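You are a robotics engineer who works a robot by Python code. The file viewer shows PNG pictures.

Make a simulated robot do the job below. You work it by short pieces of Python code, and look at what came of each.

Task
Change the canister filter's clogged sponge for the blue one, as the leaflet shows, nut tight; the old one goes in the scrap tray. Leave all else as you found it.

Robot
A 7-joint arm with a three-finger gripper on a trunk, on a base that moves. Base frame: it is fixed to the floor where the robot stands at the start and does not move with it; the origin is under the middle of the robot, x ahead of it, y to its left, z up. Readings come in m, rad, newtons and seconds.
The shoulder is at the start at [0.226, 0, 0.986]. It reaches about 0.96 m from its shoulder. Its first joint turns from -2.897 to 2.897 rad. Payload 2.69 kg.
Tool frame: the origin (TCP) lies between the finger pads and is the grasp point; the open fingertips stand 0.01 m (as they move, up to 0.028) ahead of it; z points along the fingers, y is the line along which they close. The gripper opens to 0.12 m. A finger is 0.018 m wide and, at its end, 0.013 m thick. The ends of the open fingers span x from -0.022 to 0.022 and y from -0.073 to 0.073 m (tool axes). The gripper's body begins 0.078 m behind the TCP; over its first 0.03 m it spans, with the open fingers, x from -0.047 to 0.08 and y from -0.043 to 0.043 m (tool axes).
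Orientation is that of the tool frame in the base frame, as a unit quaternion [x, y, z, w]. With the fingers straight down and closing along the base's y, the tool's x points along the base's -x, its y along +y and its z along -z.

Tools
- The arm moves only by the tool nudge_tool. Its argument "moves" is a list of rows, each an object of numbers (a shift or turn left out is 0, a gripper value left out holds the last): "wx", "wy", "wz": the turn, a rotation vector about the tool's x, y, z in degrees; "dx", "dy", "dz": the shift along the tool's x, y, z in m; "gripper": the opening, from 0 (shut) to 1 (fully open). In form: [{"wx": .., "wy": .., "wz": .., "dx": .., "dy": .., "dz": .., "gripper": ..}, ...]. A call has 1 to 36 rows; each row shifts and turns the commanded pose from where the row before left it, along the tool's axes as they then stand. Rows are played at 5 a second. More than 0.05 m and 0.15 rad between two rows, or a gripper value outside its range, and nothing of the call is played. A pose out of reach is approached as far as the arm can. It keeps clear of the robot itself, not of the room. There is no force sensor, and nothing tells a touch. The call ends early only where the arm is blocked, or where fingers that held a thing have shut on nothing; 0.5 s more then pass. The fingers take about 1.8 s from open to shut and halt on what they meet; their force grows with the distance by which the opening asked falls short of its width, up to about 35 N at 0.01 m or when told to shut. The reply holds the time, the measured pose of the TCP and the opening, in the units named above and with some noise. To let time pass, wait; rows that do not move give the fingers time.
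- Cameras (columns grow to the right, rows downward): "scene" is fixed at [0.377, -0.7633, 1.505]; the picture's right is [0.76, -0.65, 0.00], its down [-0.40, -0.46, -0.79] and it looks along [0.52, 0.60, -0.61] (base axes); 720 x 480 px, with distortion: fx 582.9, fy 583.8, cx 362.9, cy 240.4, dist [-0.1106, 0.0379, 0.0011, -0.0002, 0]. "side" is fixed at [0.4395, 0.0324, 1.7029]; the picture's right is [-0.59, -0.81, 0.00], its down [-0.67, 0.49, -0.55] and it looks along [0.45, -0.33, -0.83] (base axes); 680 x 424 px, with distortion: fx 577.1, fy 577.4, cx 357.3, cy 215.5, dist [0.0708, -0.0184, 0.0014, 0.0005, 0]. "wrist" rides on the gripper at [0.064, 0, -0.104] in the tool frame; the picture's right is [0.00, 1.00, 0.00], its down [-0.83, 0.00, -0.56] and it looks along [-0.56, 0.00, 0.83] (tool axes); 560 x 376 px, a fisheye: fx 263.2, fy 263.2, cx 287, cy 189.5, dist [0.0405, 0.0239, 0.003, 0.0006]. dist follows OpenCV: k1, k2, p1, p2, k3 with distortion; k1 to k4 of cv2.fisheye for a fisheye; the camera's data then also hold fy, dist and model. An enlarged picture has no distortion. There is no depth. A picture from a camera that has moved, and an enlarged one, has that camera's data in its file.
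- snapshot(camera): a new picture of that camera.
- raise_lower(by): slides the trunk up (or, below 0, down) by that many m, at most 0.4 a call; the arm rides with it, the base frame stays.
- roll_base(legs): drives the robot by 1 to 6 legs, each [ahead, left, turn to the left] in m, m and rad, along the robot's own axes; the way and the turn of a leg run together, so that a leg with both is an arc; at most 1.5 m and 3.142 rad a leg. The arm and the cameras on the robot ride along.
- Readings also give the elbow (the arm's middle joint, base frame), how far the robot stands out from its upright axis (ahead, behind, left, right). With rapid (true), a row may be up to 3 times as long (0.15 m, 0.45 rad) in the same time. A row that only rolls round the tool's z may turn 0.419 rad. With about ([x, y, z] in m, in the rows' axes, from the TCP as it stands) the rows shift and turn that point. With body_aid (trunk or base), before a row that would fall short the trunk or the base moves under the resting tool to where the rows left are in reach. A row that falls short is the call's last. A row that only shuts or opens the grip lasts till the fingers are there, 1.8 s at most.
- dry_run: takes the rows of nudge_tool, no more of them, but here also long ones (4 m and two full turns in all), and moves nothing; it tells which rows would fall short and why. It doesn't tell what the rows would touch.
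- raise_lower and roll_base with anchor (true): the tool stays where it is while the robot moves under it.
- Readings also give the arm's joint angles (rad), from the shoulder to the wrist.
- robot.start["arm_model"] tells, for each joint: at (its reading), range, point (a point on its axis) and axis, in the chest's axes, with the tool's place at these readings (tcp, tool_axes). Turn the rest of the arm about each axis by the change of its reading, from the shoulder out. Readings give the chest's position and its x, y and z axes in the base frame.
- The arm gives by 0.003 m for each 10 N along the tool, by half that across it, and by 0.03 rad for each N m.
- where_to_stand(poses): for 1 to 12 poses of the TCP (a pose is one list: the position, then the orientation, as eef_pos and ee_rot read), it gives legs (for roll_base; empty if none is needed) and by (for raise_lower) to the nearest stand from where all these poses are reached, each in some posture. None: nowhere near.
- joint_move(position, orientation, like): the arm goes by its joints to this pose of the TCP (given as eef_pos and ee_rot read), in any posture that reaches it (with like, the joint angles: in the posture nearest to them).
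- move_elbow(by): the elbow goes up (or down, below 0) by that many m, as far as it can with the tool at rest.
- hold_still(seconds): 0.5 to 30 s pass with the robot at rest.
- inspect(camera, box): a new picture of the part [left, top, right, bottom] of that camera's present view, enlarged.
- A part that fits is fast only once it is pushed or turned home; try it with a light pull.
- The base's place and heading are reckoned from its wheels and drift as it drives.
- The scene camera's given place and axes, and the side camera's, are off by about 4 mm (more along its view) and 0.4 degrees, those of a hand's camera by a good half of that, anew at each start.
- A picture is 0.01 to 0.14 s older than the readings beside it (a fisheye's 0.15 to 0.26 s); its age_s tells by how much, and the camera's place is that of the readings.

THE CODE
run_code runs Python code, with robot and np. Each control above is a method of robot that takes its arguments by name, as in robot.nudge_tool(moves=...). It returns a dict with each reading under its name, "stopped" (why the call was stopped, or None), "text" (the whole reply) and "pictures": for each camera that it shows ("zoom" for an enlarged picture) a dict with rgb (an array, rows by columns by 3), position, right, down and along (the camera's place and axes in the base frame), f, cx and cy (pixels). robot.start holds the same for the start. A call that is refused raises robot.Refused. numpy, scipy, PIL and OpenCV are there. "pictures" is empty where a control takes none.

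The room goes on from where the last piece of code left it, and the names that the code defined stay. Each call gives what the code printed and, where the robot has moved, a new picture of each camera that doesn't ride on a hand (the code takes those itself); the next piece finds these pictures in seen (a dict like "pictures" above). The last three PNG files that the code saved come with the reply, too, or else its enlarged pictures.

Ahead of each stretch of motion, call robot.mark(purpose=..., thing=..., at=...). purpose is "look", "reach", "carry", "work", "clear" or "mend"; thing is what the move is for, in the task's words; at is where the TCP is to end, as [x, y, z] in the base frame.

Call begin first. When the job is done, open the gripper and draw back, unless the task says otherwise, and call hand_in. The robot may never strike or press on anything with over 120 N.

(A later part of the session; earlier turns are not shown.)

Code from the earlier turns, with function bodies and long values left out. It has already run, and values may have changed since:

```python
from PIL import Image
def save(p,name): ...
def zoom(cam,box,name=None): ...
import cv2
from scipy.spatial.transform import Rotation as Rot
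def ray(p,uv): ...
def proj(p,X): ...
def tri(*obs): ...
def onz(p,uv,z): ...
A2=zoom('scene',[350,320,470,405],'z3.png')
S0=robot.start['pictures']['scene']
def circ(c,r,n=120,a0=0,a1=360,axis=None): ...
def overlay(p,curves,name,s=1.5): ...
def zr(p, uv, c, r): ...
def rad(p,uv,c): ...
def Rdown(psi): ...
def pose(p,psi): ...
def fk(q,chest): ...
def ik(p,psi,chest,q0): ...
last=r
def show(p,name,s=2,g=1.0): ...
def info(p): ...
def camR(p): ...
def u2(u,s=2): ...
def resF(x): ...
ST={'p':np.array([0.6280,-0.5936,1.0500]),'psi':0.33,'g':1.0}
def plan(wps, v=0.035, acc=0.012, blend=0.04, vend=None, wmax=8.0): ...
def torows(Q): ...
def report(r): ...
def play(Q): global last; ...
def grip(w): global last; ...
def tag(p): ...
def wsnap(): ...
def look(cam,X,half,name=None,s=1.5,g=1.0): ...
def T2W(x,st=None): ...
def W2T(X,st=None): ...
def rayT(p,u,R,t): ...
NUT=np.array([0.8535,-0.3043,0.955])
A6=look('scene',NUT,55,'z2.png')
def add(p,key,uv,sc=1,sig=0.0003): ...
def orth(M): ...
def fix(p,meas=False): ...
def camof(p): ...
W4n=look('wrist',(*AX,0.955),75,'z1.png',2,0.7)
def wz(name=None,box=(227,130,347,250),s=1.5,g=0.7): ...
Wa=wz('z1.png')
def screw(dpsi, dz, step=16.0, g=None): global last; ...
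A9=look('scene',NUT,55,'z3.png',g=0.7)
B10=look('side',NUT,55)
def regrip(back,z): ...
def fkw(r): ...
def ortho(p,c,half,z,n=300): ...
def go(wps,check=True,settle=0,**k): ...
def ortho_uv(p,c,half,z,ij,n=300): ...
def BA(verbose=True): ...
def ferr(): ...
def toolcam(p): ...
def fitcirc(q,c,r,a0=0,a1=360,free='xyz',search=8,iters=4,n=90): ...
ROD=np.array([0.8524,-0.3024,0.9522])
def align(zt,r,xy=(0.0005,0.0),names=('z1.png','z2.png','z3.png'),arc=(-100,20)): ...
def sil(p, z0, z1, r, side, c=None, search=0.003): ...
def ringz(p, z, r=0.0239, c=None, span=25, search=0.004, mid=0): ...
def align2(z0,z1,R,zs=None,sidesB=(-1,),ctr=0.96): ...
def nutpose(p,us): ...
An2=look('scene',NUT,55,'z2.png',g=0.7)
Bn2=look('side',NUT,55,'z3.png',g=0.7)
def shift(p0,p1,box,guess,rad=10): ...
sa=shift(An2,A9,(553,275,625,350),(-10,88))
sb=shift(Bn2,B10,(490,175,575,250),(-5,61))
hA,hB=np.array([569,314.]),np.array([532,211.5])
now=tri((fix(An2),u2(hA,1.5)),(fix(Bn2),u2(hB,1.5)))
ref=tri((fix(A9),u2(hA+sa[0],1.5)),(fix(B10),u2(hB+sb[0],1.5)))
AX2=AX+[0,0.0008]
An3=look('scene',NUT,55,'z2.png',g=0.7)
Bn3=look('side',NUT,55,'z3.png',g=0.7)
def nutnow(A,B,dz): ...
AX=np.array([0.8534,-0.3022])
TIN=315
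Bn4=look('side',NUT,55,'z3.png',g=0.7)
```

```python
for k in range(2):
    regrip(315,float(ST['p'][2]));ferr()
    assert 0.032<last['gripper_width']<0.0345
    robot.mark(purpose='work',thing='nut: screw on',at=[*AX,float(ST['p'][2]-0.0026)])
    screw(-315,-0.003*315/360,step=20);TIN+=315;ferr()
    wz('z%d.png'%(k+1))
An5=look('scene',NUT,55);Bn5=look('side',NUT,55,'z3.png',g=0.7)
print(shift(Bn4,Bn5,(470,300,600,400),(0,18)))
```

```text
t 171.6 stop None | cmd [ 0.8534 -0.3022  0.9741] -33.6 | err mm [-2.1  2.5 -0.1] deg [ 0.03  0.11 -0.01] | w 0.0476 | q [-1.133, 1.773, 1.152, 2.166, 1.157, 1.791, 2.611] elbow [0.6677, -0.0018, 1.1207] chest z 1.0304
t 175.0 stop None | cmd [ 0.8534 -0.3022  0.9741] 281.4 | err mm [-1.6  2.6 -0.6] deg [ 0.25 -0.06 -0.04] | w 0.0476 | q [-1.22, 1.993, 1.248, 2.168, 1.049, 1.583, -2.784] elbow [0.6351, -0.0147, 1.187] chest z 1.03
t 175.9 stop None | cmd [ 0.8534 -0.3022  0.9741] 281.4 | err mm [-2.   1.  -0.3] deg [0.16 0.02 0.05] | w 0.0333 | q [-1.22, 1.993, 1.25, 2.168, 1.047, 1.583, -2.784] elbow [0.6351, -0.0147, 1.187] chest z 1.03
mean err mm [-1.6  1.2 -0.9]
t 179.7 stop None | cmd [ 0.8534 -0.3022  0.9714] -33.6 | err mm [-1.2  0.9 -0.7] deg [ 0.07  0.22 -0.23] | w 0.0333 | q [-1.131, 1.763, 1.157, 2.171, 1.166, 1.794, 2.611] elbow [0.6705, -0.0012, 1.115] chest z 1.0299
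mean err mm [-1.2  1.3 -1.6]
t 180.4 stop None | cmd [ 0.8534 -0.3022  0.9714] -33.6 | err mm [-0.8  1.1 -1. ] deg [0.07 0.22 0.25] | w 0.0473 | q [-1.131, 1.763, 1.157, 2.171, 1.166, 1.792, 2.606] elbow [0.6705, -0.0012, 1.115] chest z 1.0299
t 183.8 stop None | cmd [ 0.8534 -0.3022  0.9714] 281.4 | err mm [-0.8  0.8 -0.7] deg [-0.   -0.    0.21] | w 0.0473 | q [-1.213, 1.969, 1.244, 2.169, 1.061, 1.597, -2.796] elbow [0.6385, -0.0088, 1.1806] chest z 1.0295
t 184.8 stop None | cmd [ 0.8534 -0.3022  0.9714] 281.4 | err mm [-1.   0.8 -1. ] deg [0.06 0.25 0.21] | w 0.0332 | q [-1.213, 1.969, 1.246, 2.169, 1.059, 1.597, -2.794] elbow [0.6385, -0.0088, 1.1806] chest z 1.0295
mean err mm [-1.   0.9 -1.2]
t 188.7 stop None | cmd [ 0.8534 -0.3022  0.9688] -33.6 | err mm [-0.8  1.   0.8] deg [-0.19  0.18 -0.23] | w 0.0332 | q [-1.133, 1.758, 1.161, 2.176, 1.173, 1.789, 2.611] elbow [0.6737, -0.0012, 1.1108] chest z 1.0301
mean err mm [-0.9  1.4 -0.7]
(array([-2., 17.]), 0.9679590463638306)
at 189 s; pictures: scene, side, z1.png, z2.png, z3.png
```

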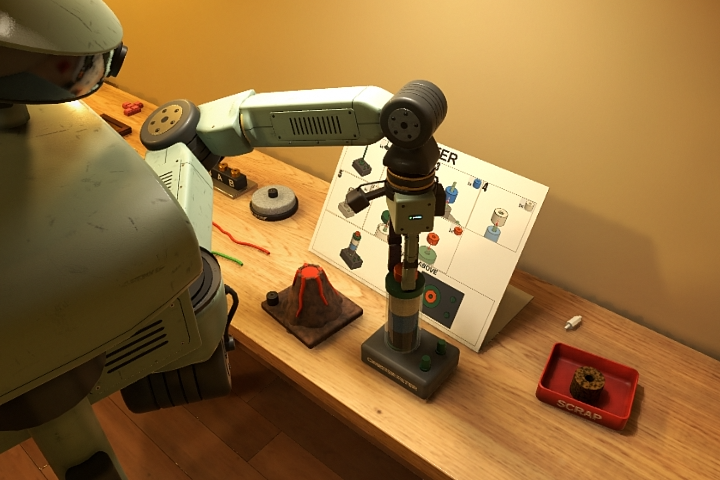

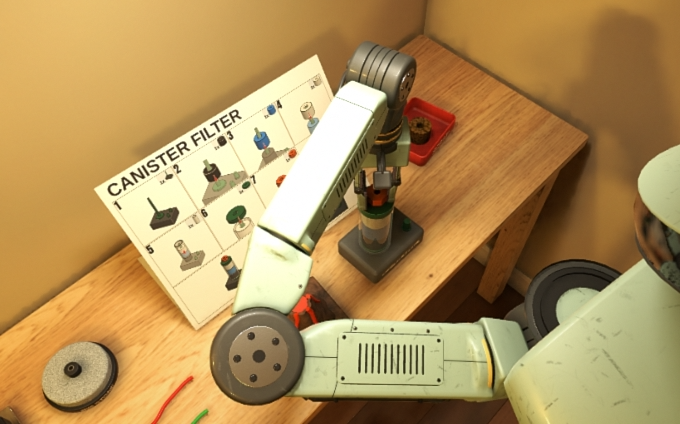

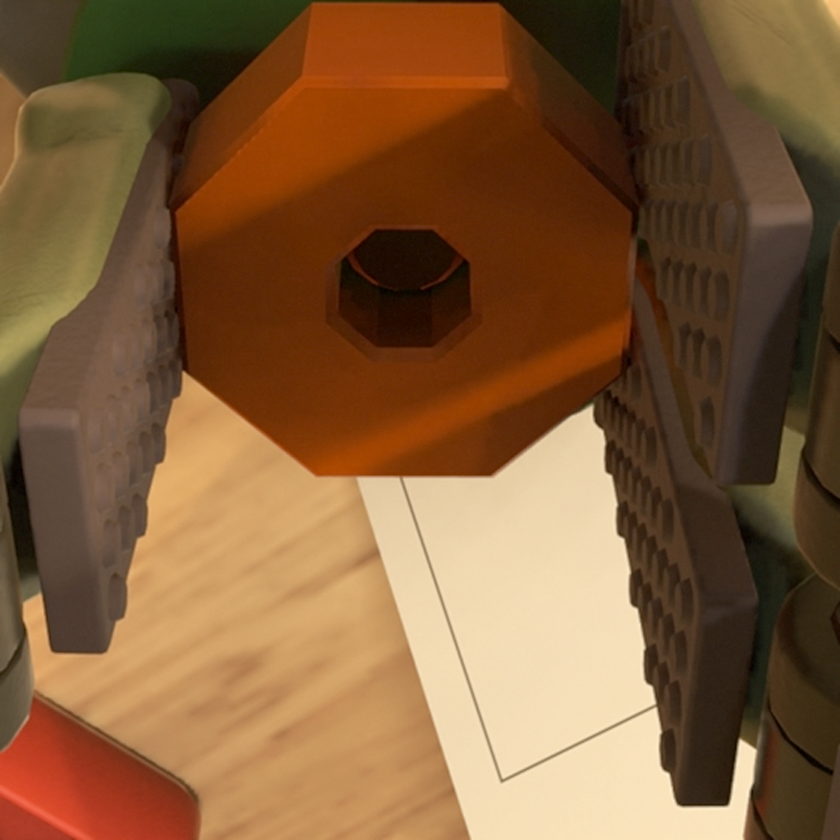

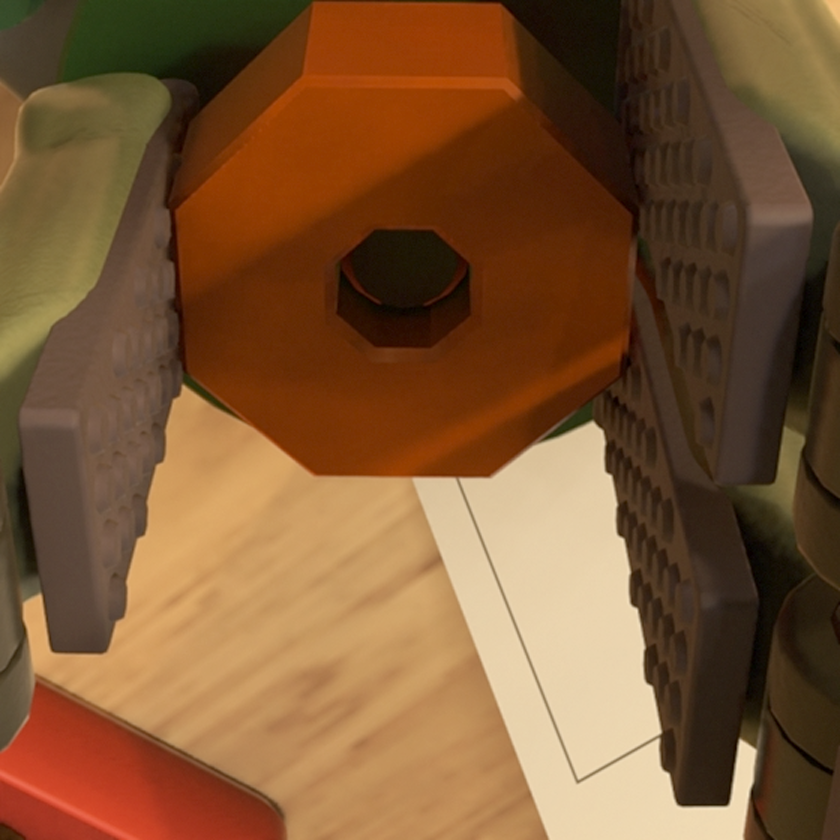

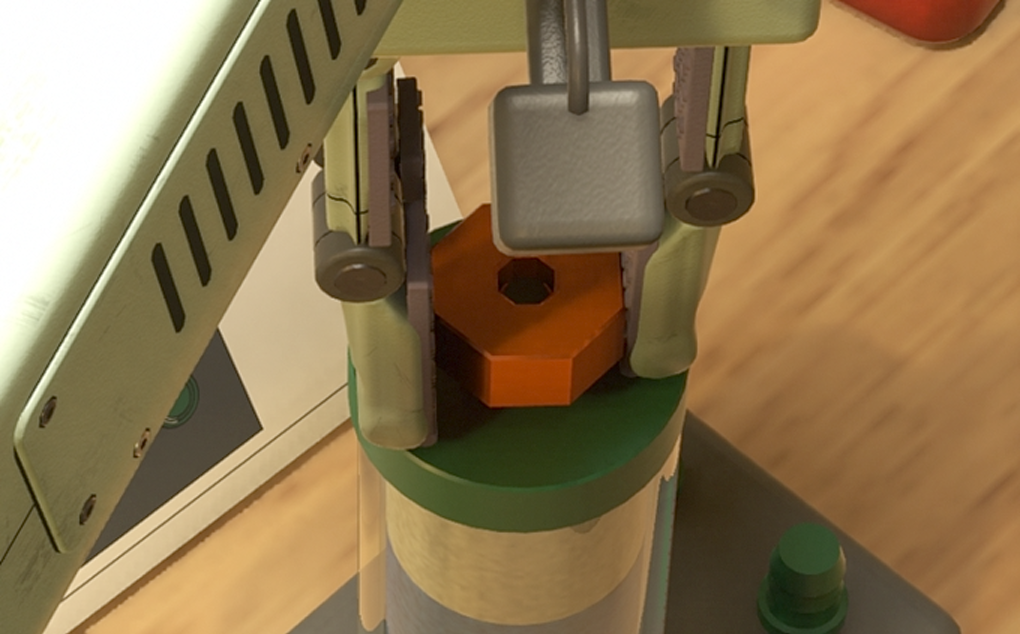

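```python
regrip(225,float(ST['p'][2]+0.0007));ferr()
robot.mark(purpose='work',thing='nut: tighten',at=[*AX,float(ST['p'][2]-0.0012)])
screw(-105,-0.003*105/360,step=16);TIN+=105
screw(-25,-0.003*25/360,step=5);TIN+=25;ferr()
def housing():
    A=zoom('scene',[350,320,470,405]);print('housing shift px',shift(A2,A,(720,140,880,310),(0,0),20),shift(A2,A,(170,300,400,480),(0,0),20));return A
housing();wz('z1.png');An6=look('scene',NUT,55,'z2.png',g=0.7);Bn6=look('side',NUT,55,'z3.png',g=0.7)
```

```text
t 189.4 stop None | cmd [ 0.8534 -0.3022  0.9688] -33.6 | err mm [-0.5  1.1  0.6] deg [-0.15  0.29 -0.23] | w 0.0472 | q [-1.133, 1.756, 1.161, 2.175, 1.173, 1.789, 2.613] elbow [0.6737, -0.0012, 1.1108] chest z 1.0301
t 192.1 stop None | cmd [ 0.8534 -0.3022  0.9695] 191.4 | err mm [-0.3  1.1 -0.1] deg [-0.11 -0.01  0.19] | w 0.0472 | q [-1.196, 1.913, 1.23, 2.175, 1.096, 1.639, -1.253] elbow [0.6461, -0.0051, 1.1634] chest z 1.0296
t 193.0 stop None | cmd [ 0.8534 -0.3022  0.9695] 191.4 | err mm [-1.8  0.  -0.7] deg [-0.11 -0.01  0.19] | w 0.0331 | q [-1.196, 1.913, 1.23, 2.175, 1.096, 1.639, -1.253] elbow [0.6473, -0.0079, 1.1654] chest z 1.0296
mean err mm [-1.2  0.9 -1.7]
t 195.1 stop None | cmd [ 0.8534 -0.3022  0.9687] 86.4 | err mm [-0.4  0.3 -0.5] deg [ 0.01  0.16 -0.13] | w 0.0331 | q [-1.154, 1.813, 1.185, 2.175, 1.147, 1.737, 0.536] elbow [0.6655, -0.0039, 1.1281] chest z 1.0302
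t 196.6 stop None | cmd [ 0.8534 -0.3022  0.9684] 61.4 | err mm [-0.7  0.4 -0.4] deg [ 0.1   0.06 -0.06] | w 0.0331 | q [-1.147, 1.796, 1.18, 2.178, 1.155, 1.751, 0.963] elbow [0.6675, -0.0021, 1.1239] chest z 1.0301
mean err mm [-1.1  0.6 -1.4]
housing shift px (array([-1., -1.]), 0.9247711896896362) (array([-0.5,  0. ]), 0.928678035736084)
at 197 s; pictures: scene, side, z1.png, z2.png, z3.png
```

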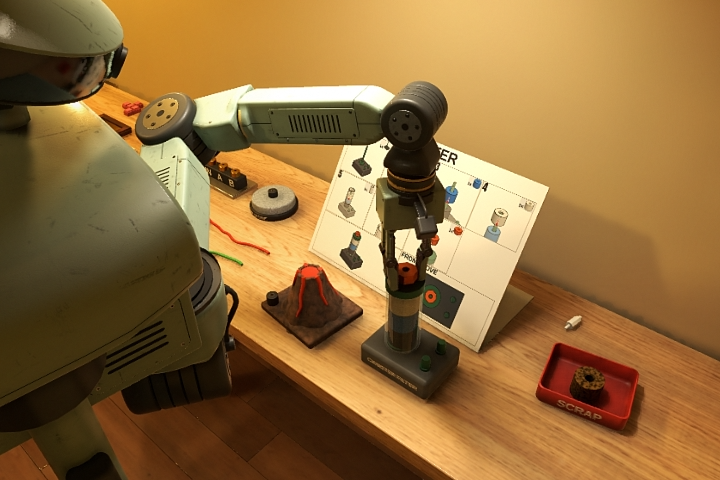

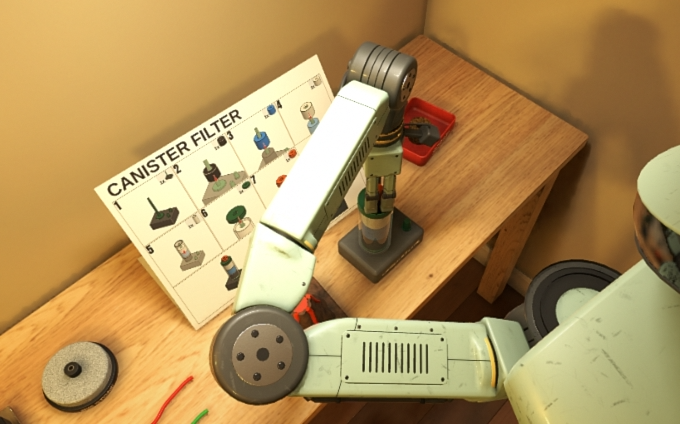

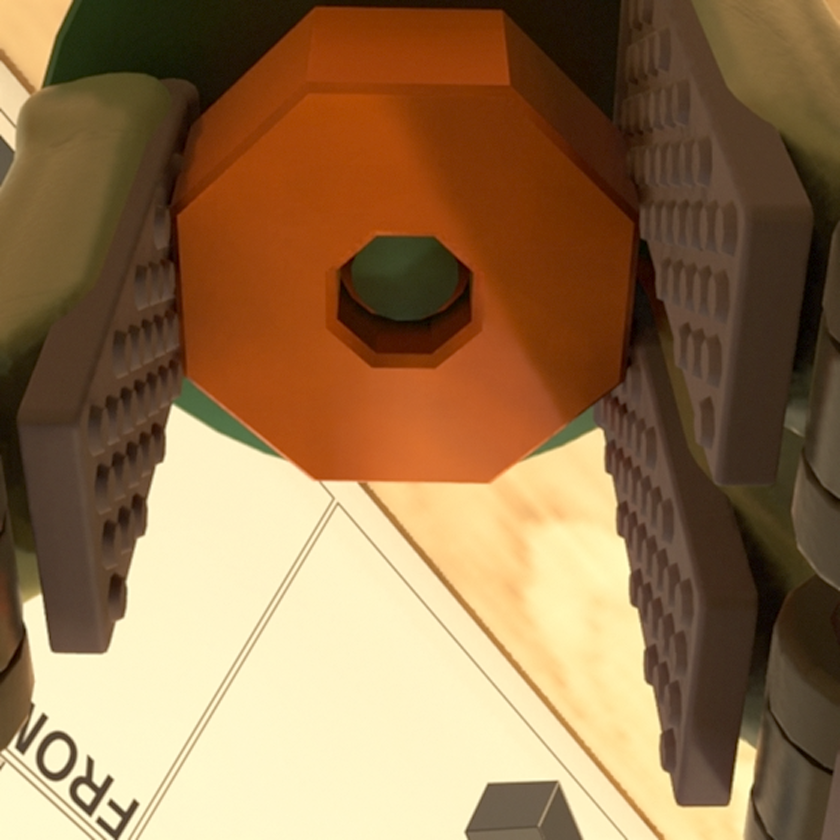

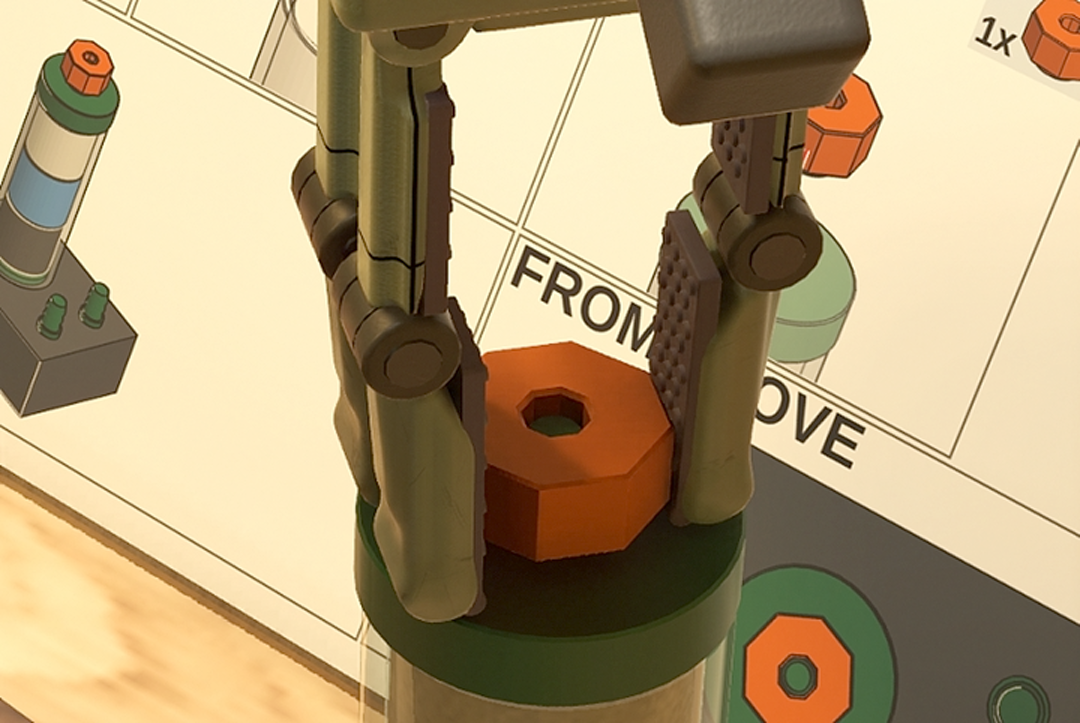

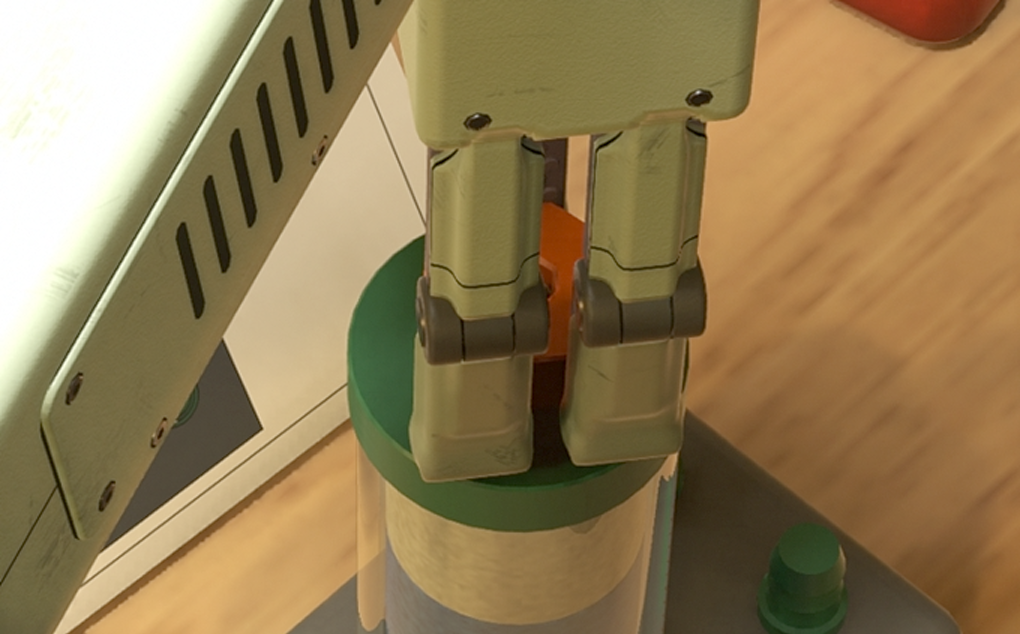

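```python
def yawerr():
    return 0.5*((Rot.from_quat(last['ee_rot'])*Rdown(ST['psi']).inv()).as_rotvec(degrees=True)[2]+(Rot.from_matrix(fkw(last)[1])*Rdown(ST['psi']).inv()).as_rotvec(degrees=True)[2])
def hshift():
    A=zoom('scene',[350,320,470,405]);return np.linalg.norm(shift(A2,A,(720,140,880,310),(0,0),40)[0])
for k in range(5):
    screw(-8,0,step=4);TIN+=8;ye=yawerr();hs=hshift();print(TIN,'yaw lag',round(ye,2),'housing px',hs)
    if ye>0.8 or last['gripper_width']>0.0339 or hs>4:break
wz('z1.png');An7=look('scene',NUT,55,'z2.png',g=0.7)
```

```text
t 197.4 stop None | cmd [ 0.8534 -0.3022  0.9684] 53.4 | err mm [-0.9  0.4 -0.5] deg [ 0.    0.   -0.06] | w 0.0331 | q [-1.154, 1.808, 1.185, 2.178, 1.15, 1.738, 1.11] elbow [0.6612, -0.0013, 1.1314] chest z 1.0303
1083 yaw lag -0.06 housing px 1.8027756377319946
t 198.2 stop None | cmd [ 0.8534 -0.3022  0.9684] 45.4 | err mm [-0.9  0.6 -0.5] deg [ 0.15 -0.06  0.14] | w 0.0331 | q [-1.157, 1.815, 1.19, 2.18, 1.147, 1.73, 1.246] elbow [0.6651, -0.0027, 1.13] chest z 1.0306
1091 yaw lag 0.2 housing px 2.0615528128088303
t 198.9 stop None | cmd [ 0.8534 -0.3022  0.9684] 37.4 | err mm [-0.2  0.7 -0.2] deg [0.11 0.04 0.67] | w 0.0331 | q [-1.148, 1.792, 1.18, 2.176, 1.159, 1.752, 1.372] elbow [0.6657, -0.0029, 1.1236] chest z 1.0305
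1099 yaw lag 0.69 housing px 5.852349955359813
at 199 s; pictures: scene, side, z1.png, z2.png
```

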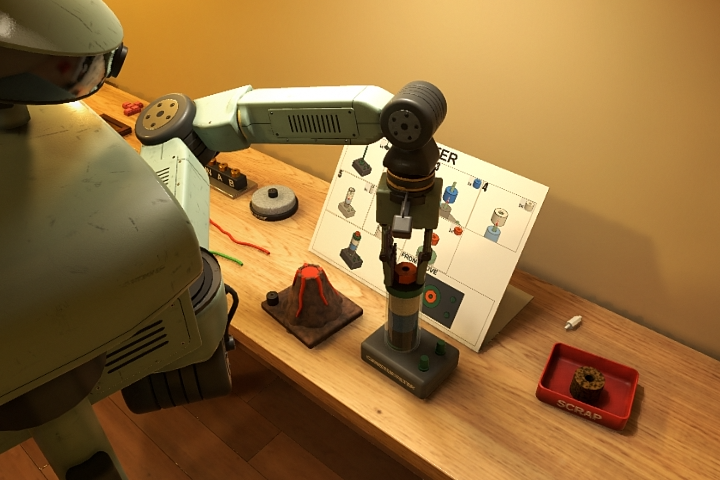

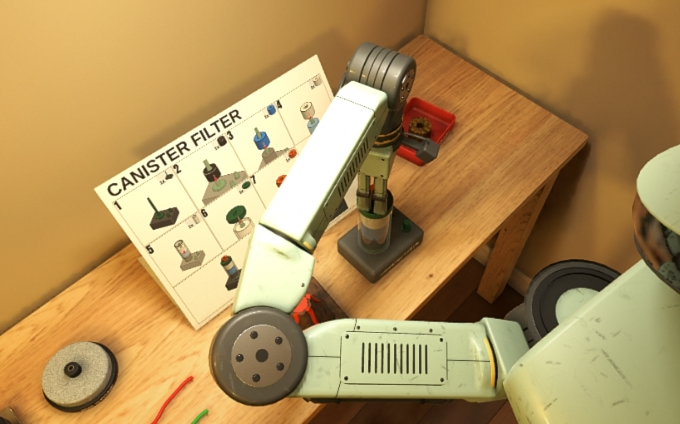

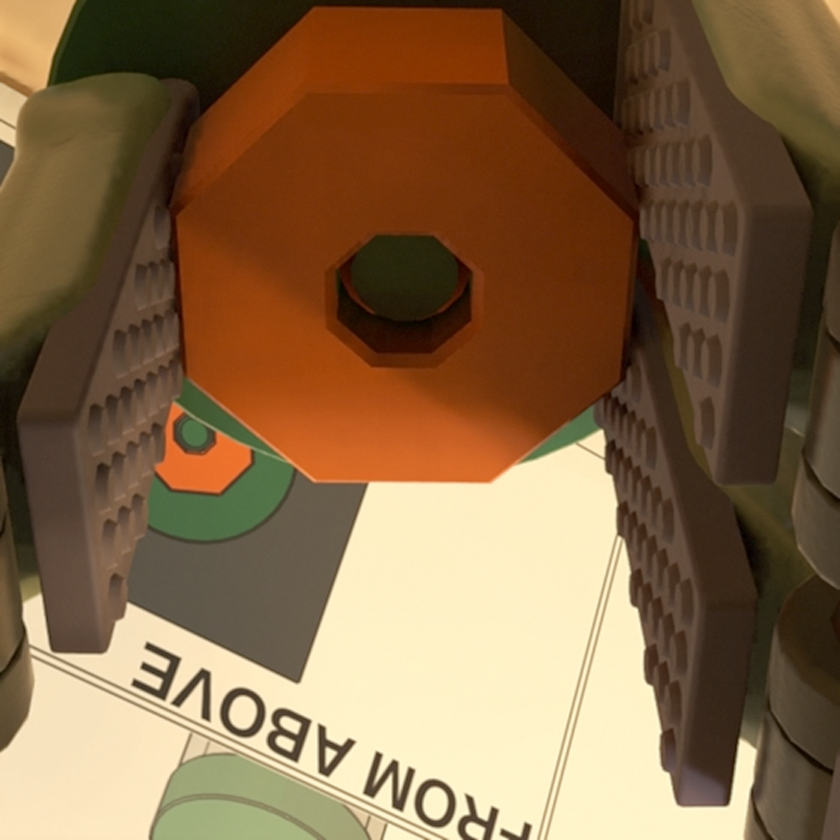

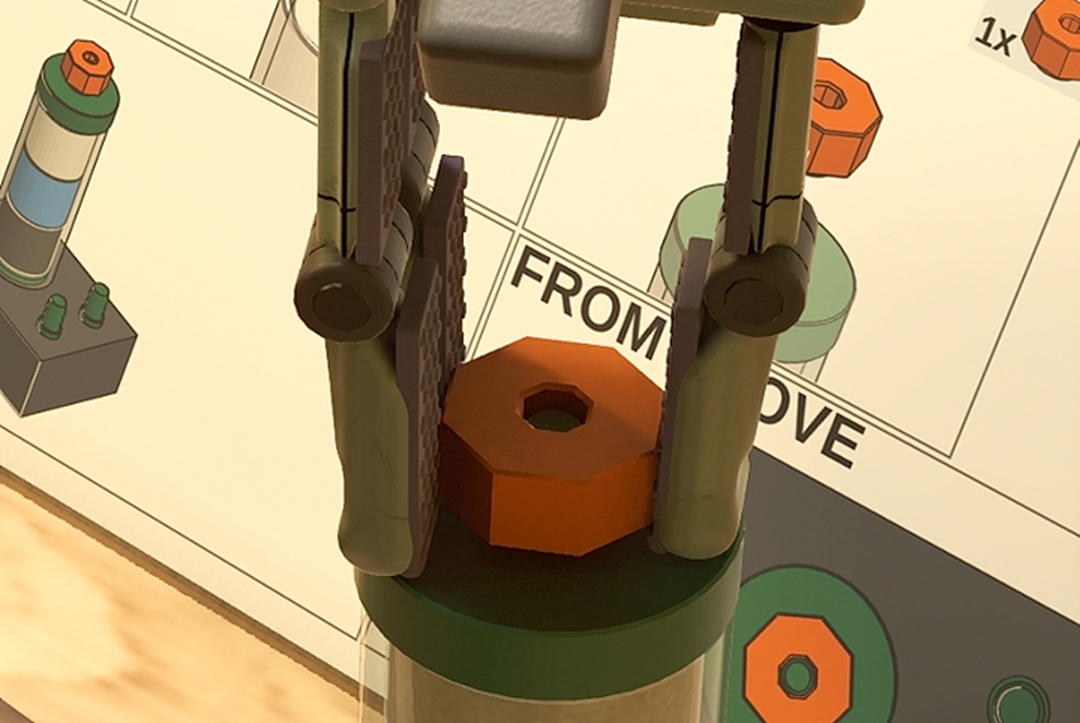

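```python
def hpose():
    A=zoom('scene',[350,320,470,405]);out=[]
    for box,z in(((755,150,855,220),0.825),((625,285,720,360),0.825),((170,300,300,410),0.785),((500,510,610,610),0.785)):
        s_,m=shift(A2,A,box,(0,0),40);c0=np.array([(box[0]+box[2])/2,(box[1]+box[3])/2])
        out.append((onz(fix(A2),u2(c0,1.5),z)[:2],onz(fix(A),u2(c0+s_,1.5),z)[:2],m))
    P=np.array([o[0] for o in out]);Q=np.array([o[1] for o in out]);p=P-P.mean(0);q_=Q-Q.mean(0)
    th=np.arctan2((p[:,0]*q_[:,1]-p[:,1]*q_[:,0]).sum(),(p*q_).sum());R2=np.array([[np.cos(th),-np.sin(th)],[np.sin(th),np.cos(th)]])
    print('housing turn deg',round(np.degrees(th),2),'axis shift mm',((R2@(ROD[:2]-P.mean(0))+Q.mean(0)-ROD[:2])*1e3).round(2),[round(o[2],2) for o in out]);return np.degrees(th)
h0=hpose();ferr()
# same crop as the first tight grip
Wn8=tag(zoom('wrist',[252,140,322,210]))
def holecrop(p,z):
    q=toolcam(p);a=np.linspace(-0.009,0.009,500);X,Y=np.meshgrid(-a,a,indexing='ij')
    u=proj(q,np.c_[X.ravel(),Y.ravel(),np.full(X.size,z)]).astype(np.float32).reshape(500,500,2)
    return (255*(cv2.remap(np.ascontiguousarray(p['rgb']),u[...,0],u[...,1],cv2.INTER_CUBIC)/255.)**0.5).astype(np.uint8)
Image.fromarray(np.hstack([holecrop(W4n,0.0135),holecrop(Wa,0.0135),holecrop(Wn8,0.0105)])).save('z1.png')
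Image.fromarray((255*(np.hstack([A6['rgb'][200:480,220:520],An7['rgb'][196:476,220:520]])/255.)**0.6).astype(np.uint8)).resize((1500,700),Image.BICUBIC).save('z2.png')
```

```text
housing turn deg -2.07 axis shift mm [0.88 1.4 ] [0.92, 0.81, 0.82, 0.83]
mean err mm [-0.2  1.2 -1.3]
at 199 s; pictures: z1.png, z2.png
```

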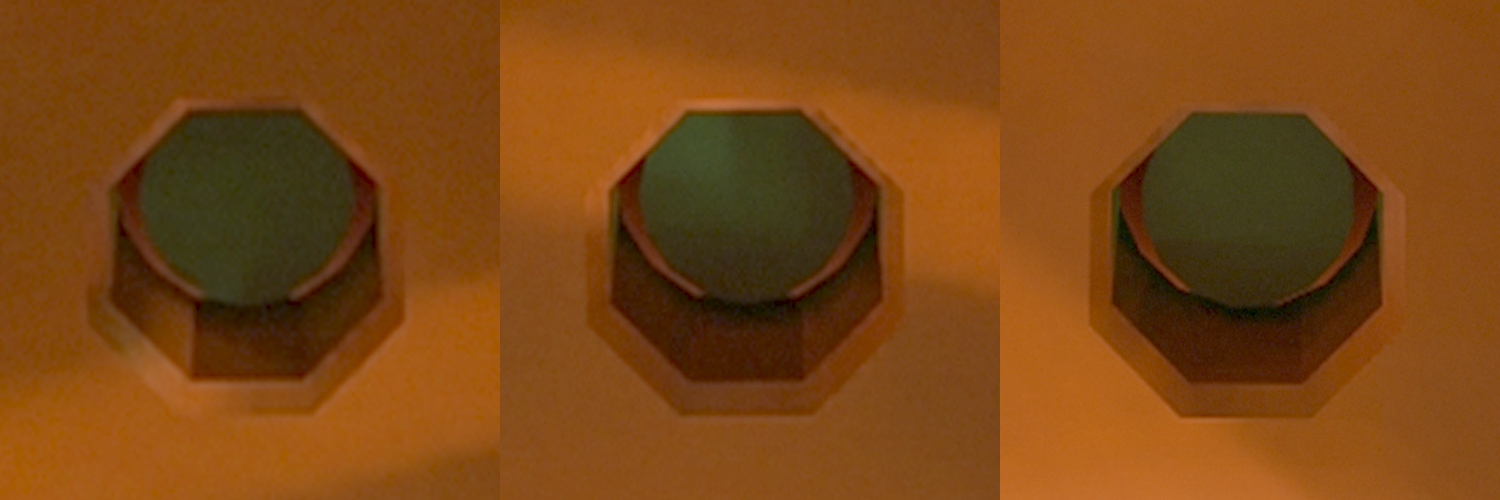

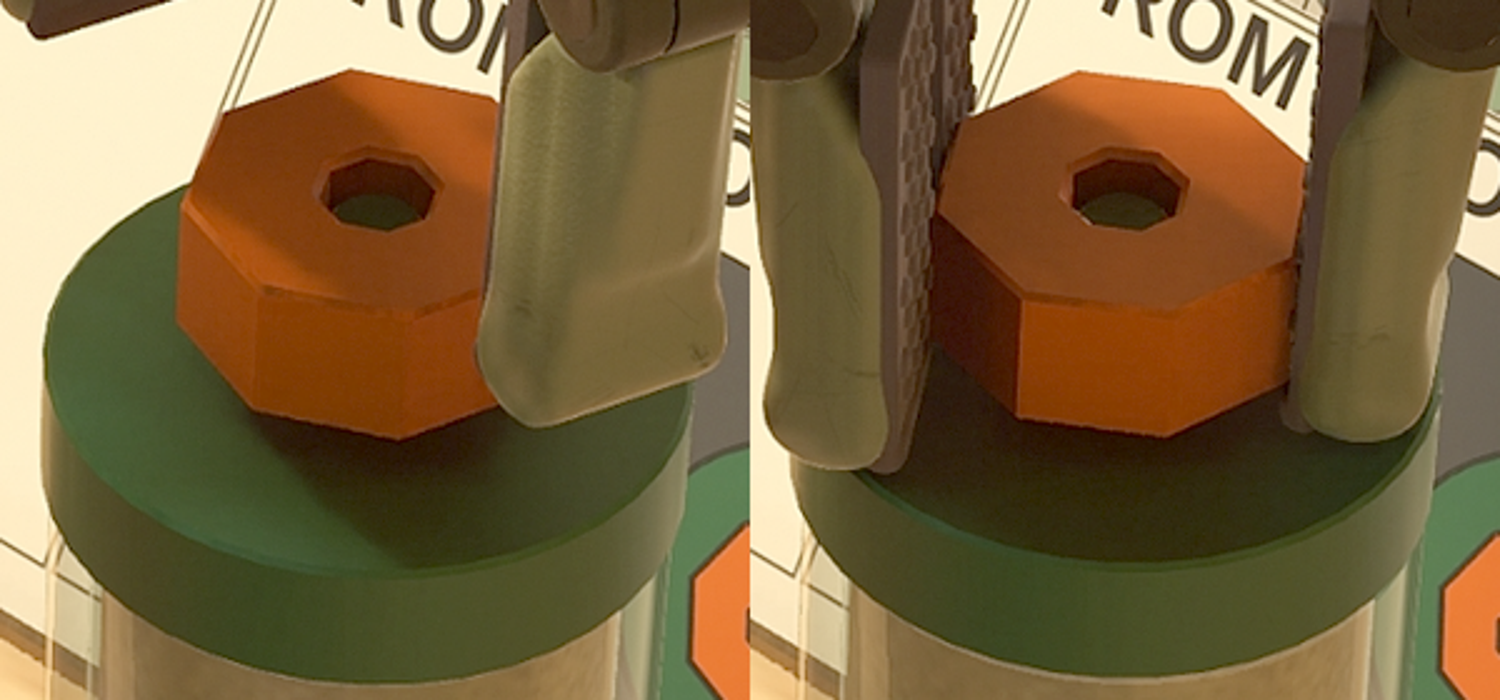

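```python
robot.mark(purpose='work',thing='nut: final snug',at=[*AX,float(ST['p'][2]-0.001)])
p0=ST['p'].copy();ps=ST['psi'];g=ST['g']
play(np.array([[*p0,ps,g],[*(p0-[0,0,0.0025]),ps-0.5,g],[*(p0-[0,0,0.0025]),ps-2.5,g],[*(p0-[0,0,0.0025]),ps-4.5,g],[*(p0-[0,0,0.0025]),ps-4.5,g]]))
print('lag',yawerr());ferr();h1=hpose()
wz('z1.png');An8=look('scene',NUT,55,'z2.png',g=0.7)
```

```text
t 199.7 stop None | cmd [ 0.8534 -0.3022  0.9659] 32.9 | err mm [-0.3  0.5  2.2] deg [ 0.25 -0.04  1.29] | w 0.0331 | q [-1.168, 1.847, 1.204, 2.178, 1.134, 1.703, 1.461] elbow [0.6584, -0.0033, 1.1404] chest z 1.0302
lag 1.280535288736855
mean err mm [-0.6  1.1  1.1]
housing turn deg -2.33 axis shift mm [1.11 1.41] [0.92, 0.88, 0.79, 0.81]
at 200 s; pictures: scene, side, z1.png, z2.png
```

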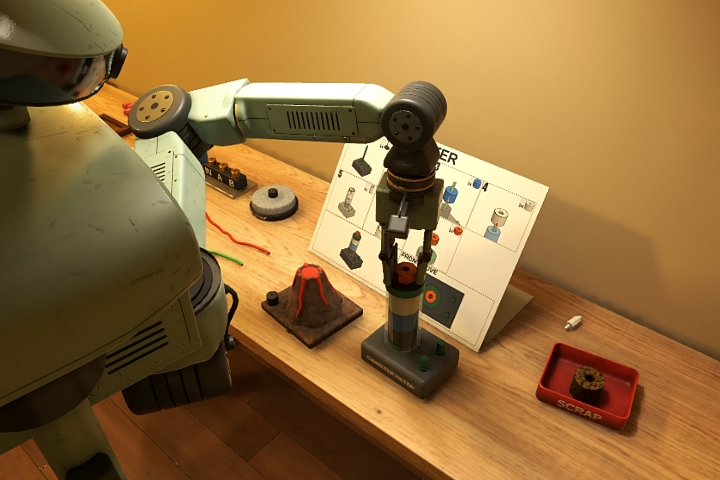

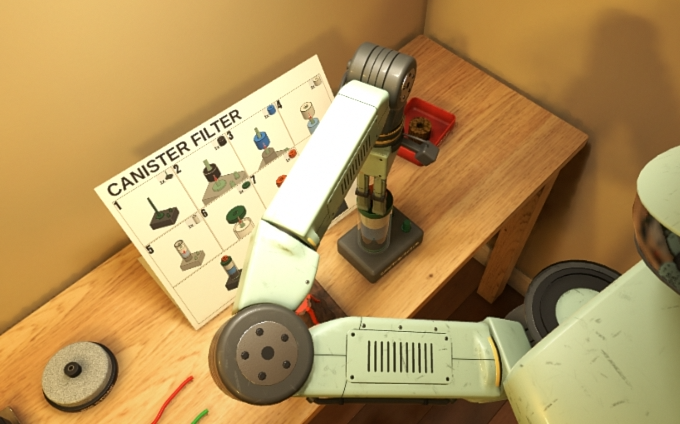

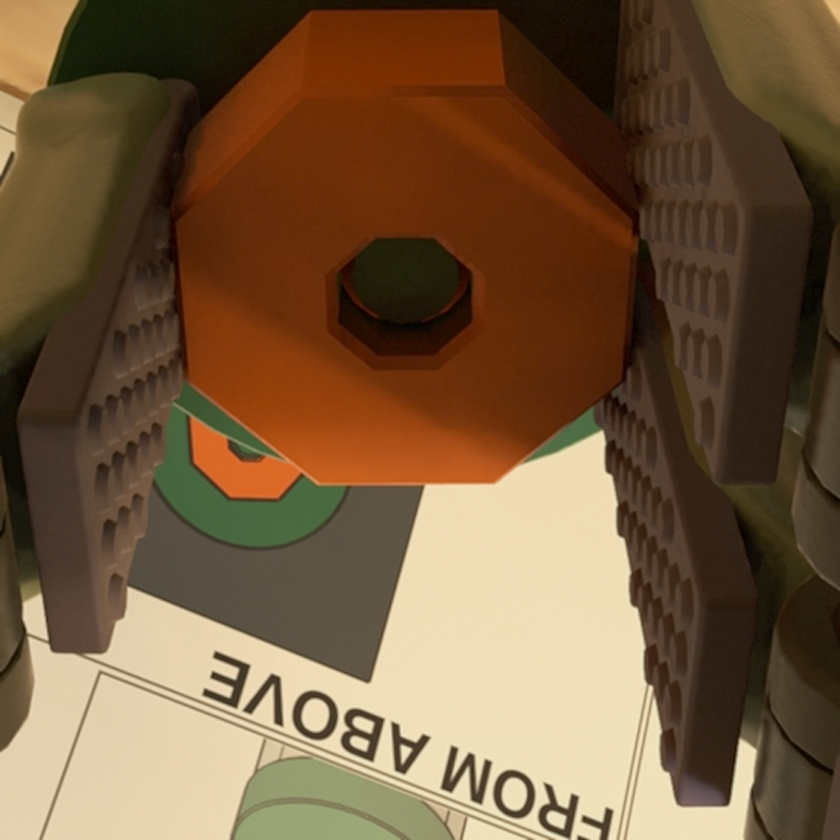

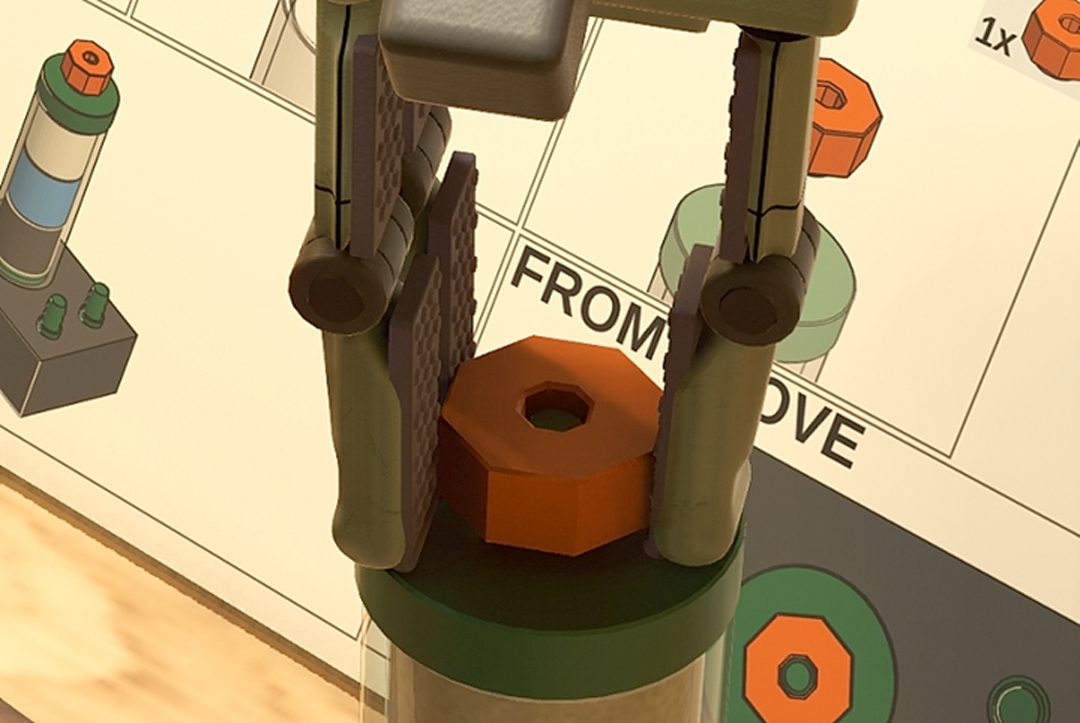

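```python
robot.mark(purpose='clear',thing='nut',at=[0.72,-0.42,1.06])
p0=ST['p'].copy();ps=ST['psi']
play(np.array([[*p0,ps,ST['g']],[*(p0+[0,0,0.002]),ps,0.06/0.12]]+[[*(p0+[0,0,0.002]),ps,0.06/0.12]]*2))
assert last['gripper_width']>0.045
go([((*AX,1.05),None,0.09),((0.72,-0.42,1.06),None,0.12)],blend=0.04);ferr()
Af=look('scene',(*AX,0.87),85,'z1.png',g=0.8);Bf=look('side',(*AX,0.87),60,'z2.png',g=0.8)
hpose()
S1=robot.snapshot(camera='scene')['pictures']['scene']
Image.fromarray(S1['rgb']//2+S0['rgb']//2).resize((1440,960),Image.BICUBIC).save('z3.png')
```

```text
t 200.5 stop None | cmd [ 0.8534 -0.3022  0.9679] 32.9 | err mm [-1.9  1.1 -0.7] deg [ 0.33  0.1  -0.27] | w 0.0604 | q [-1.166, 1.843, 1.199, 2.176, 1.134, 1.709, 1.485] elbow [0.6558, -0.0027, 1.1406] chest z 1.0301
t 203.1 stop None | cmd [ 0.72 -0.42  1.06] 32.9 | err mm [ 0.3  0.4 -2. ] deg [ 0.03 -0.11 -0.27] | w 0.1189 | q [-0.946, 2.03, 0.846, 2.283, 0.749, 1.731, 0.993] elbow [0.699, -0.0667, 1.2097] chest z 1.0303
mean err mm [ 0.1  0.9 -1.7]
housing turn deg -2.32 axis shift mm [1.12 1.4 ] [0.98, 0.98, 0.8, 0.83]
at 203 s; pictures: scene, side, z1.png, z2.png, z3.png
```

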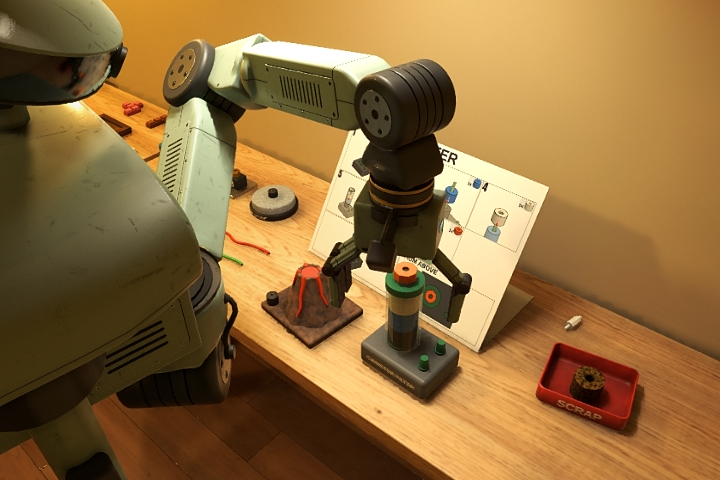

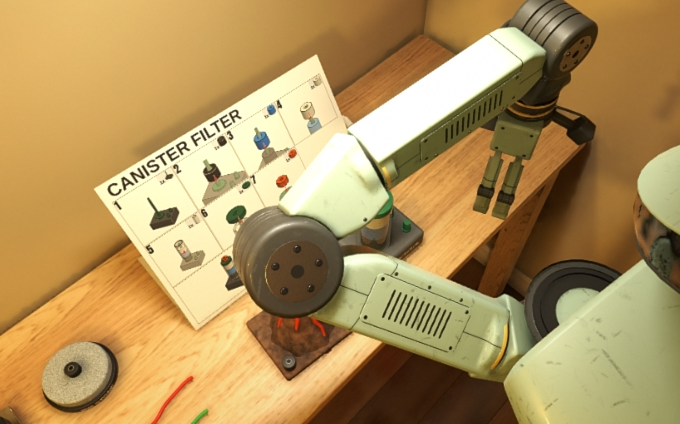

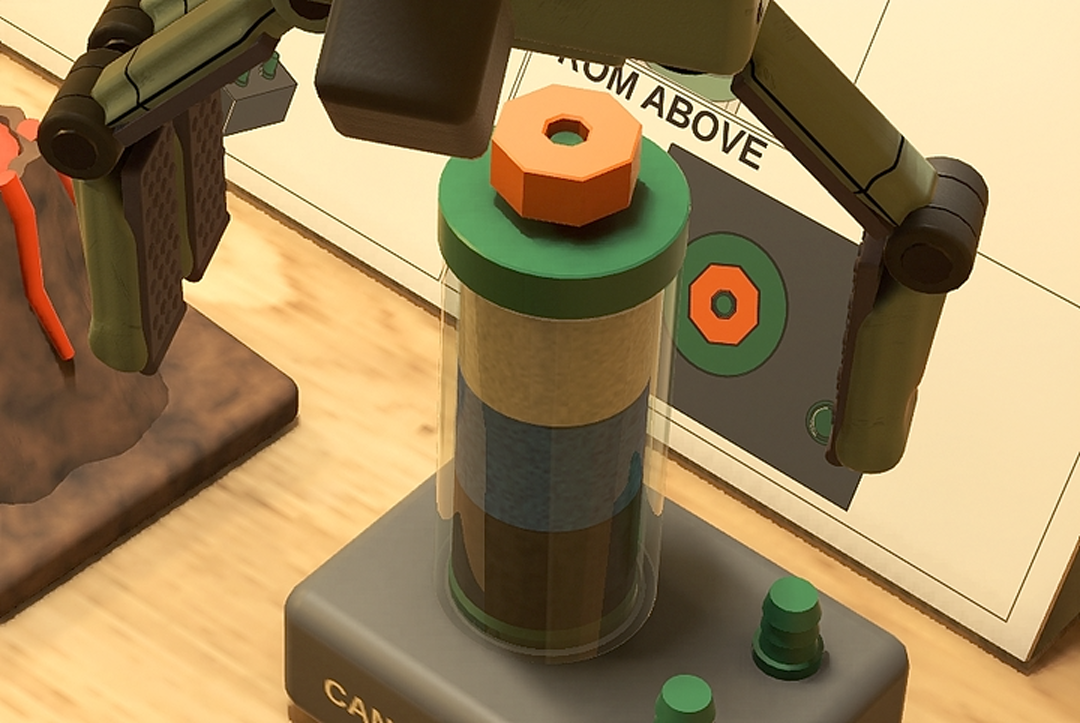

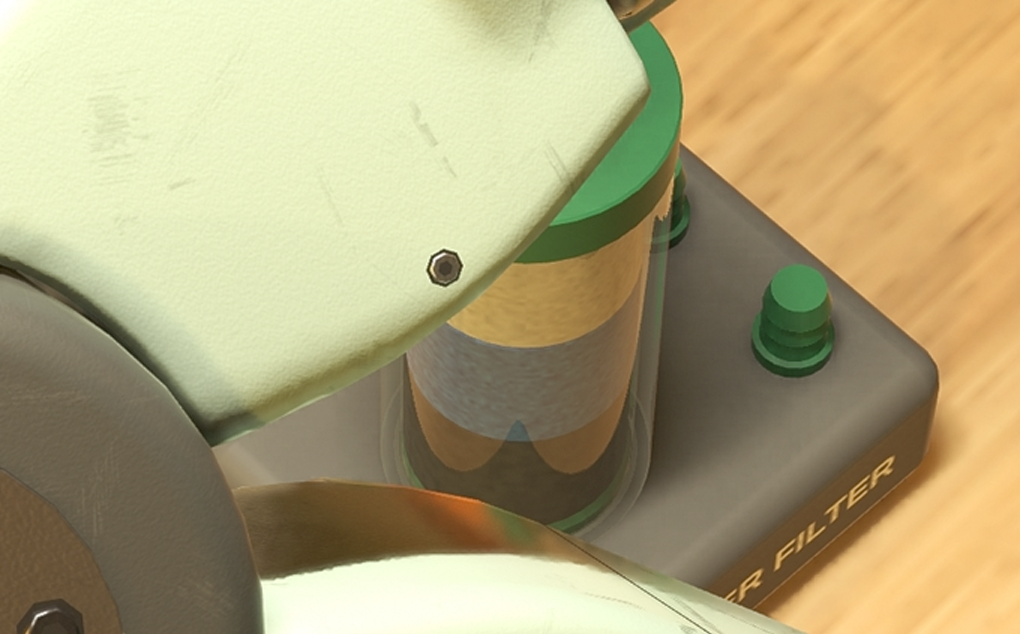

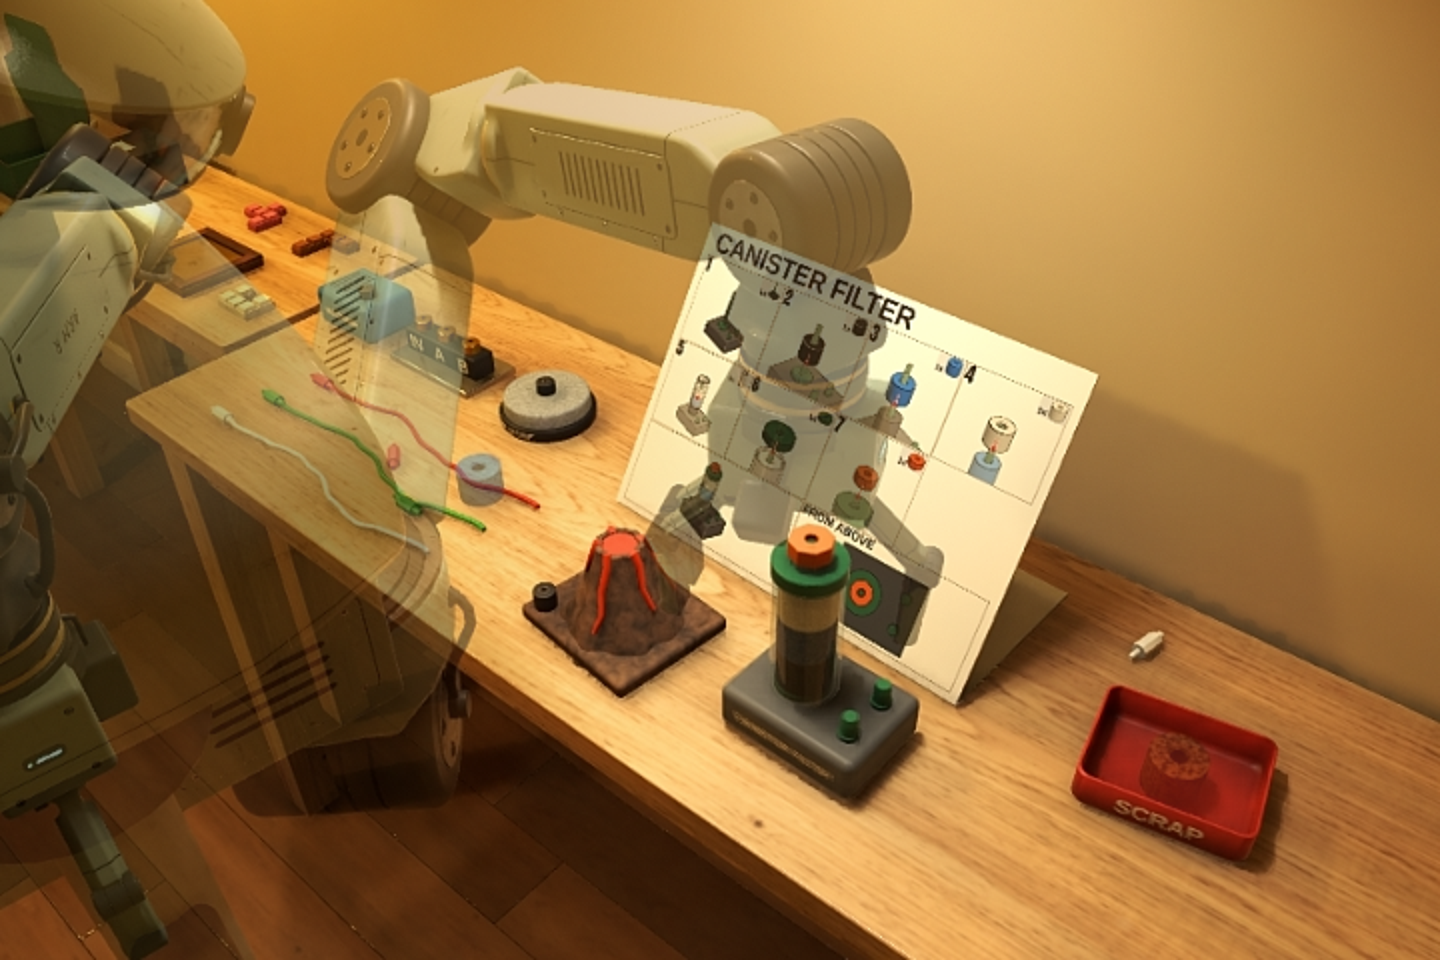

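```python
def ang(p,us):
    P=np.array([onz(fix(p),u2(u,1.5),0.9553) for u in us]);d=P[1]-P[0];return np.degrees(np.arctan2(d[1],d[0]))%45
print('held',ang(An8,[(570,477),(533,336)]),'released',ang(Af,[(581,181),(551,84)]),'before snug',ang(An7,[(578,477),(526,337)]))
look('scene',NUT,55,'z1.png');
```

```text
held 10.88218249416176 released 12.565813174313163 before snug 14.79530322661789
at 203 s; pictures: z1.png
```

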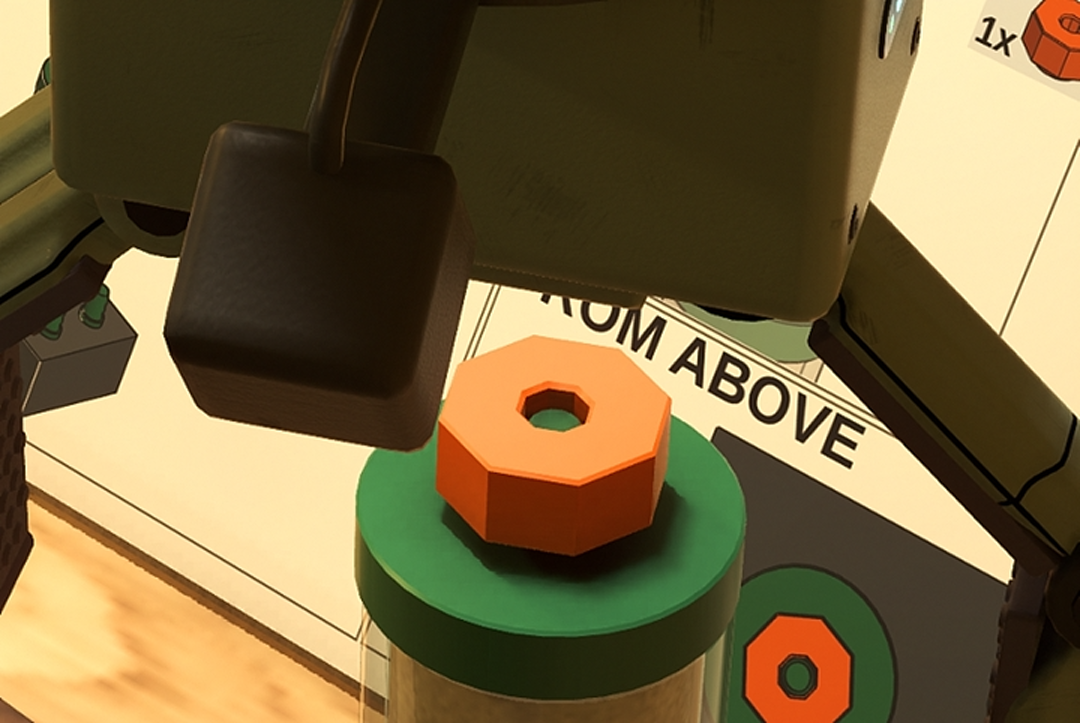

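Request:
hand_in()

```text
Handed in.
```

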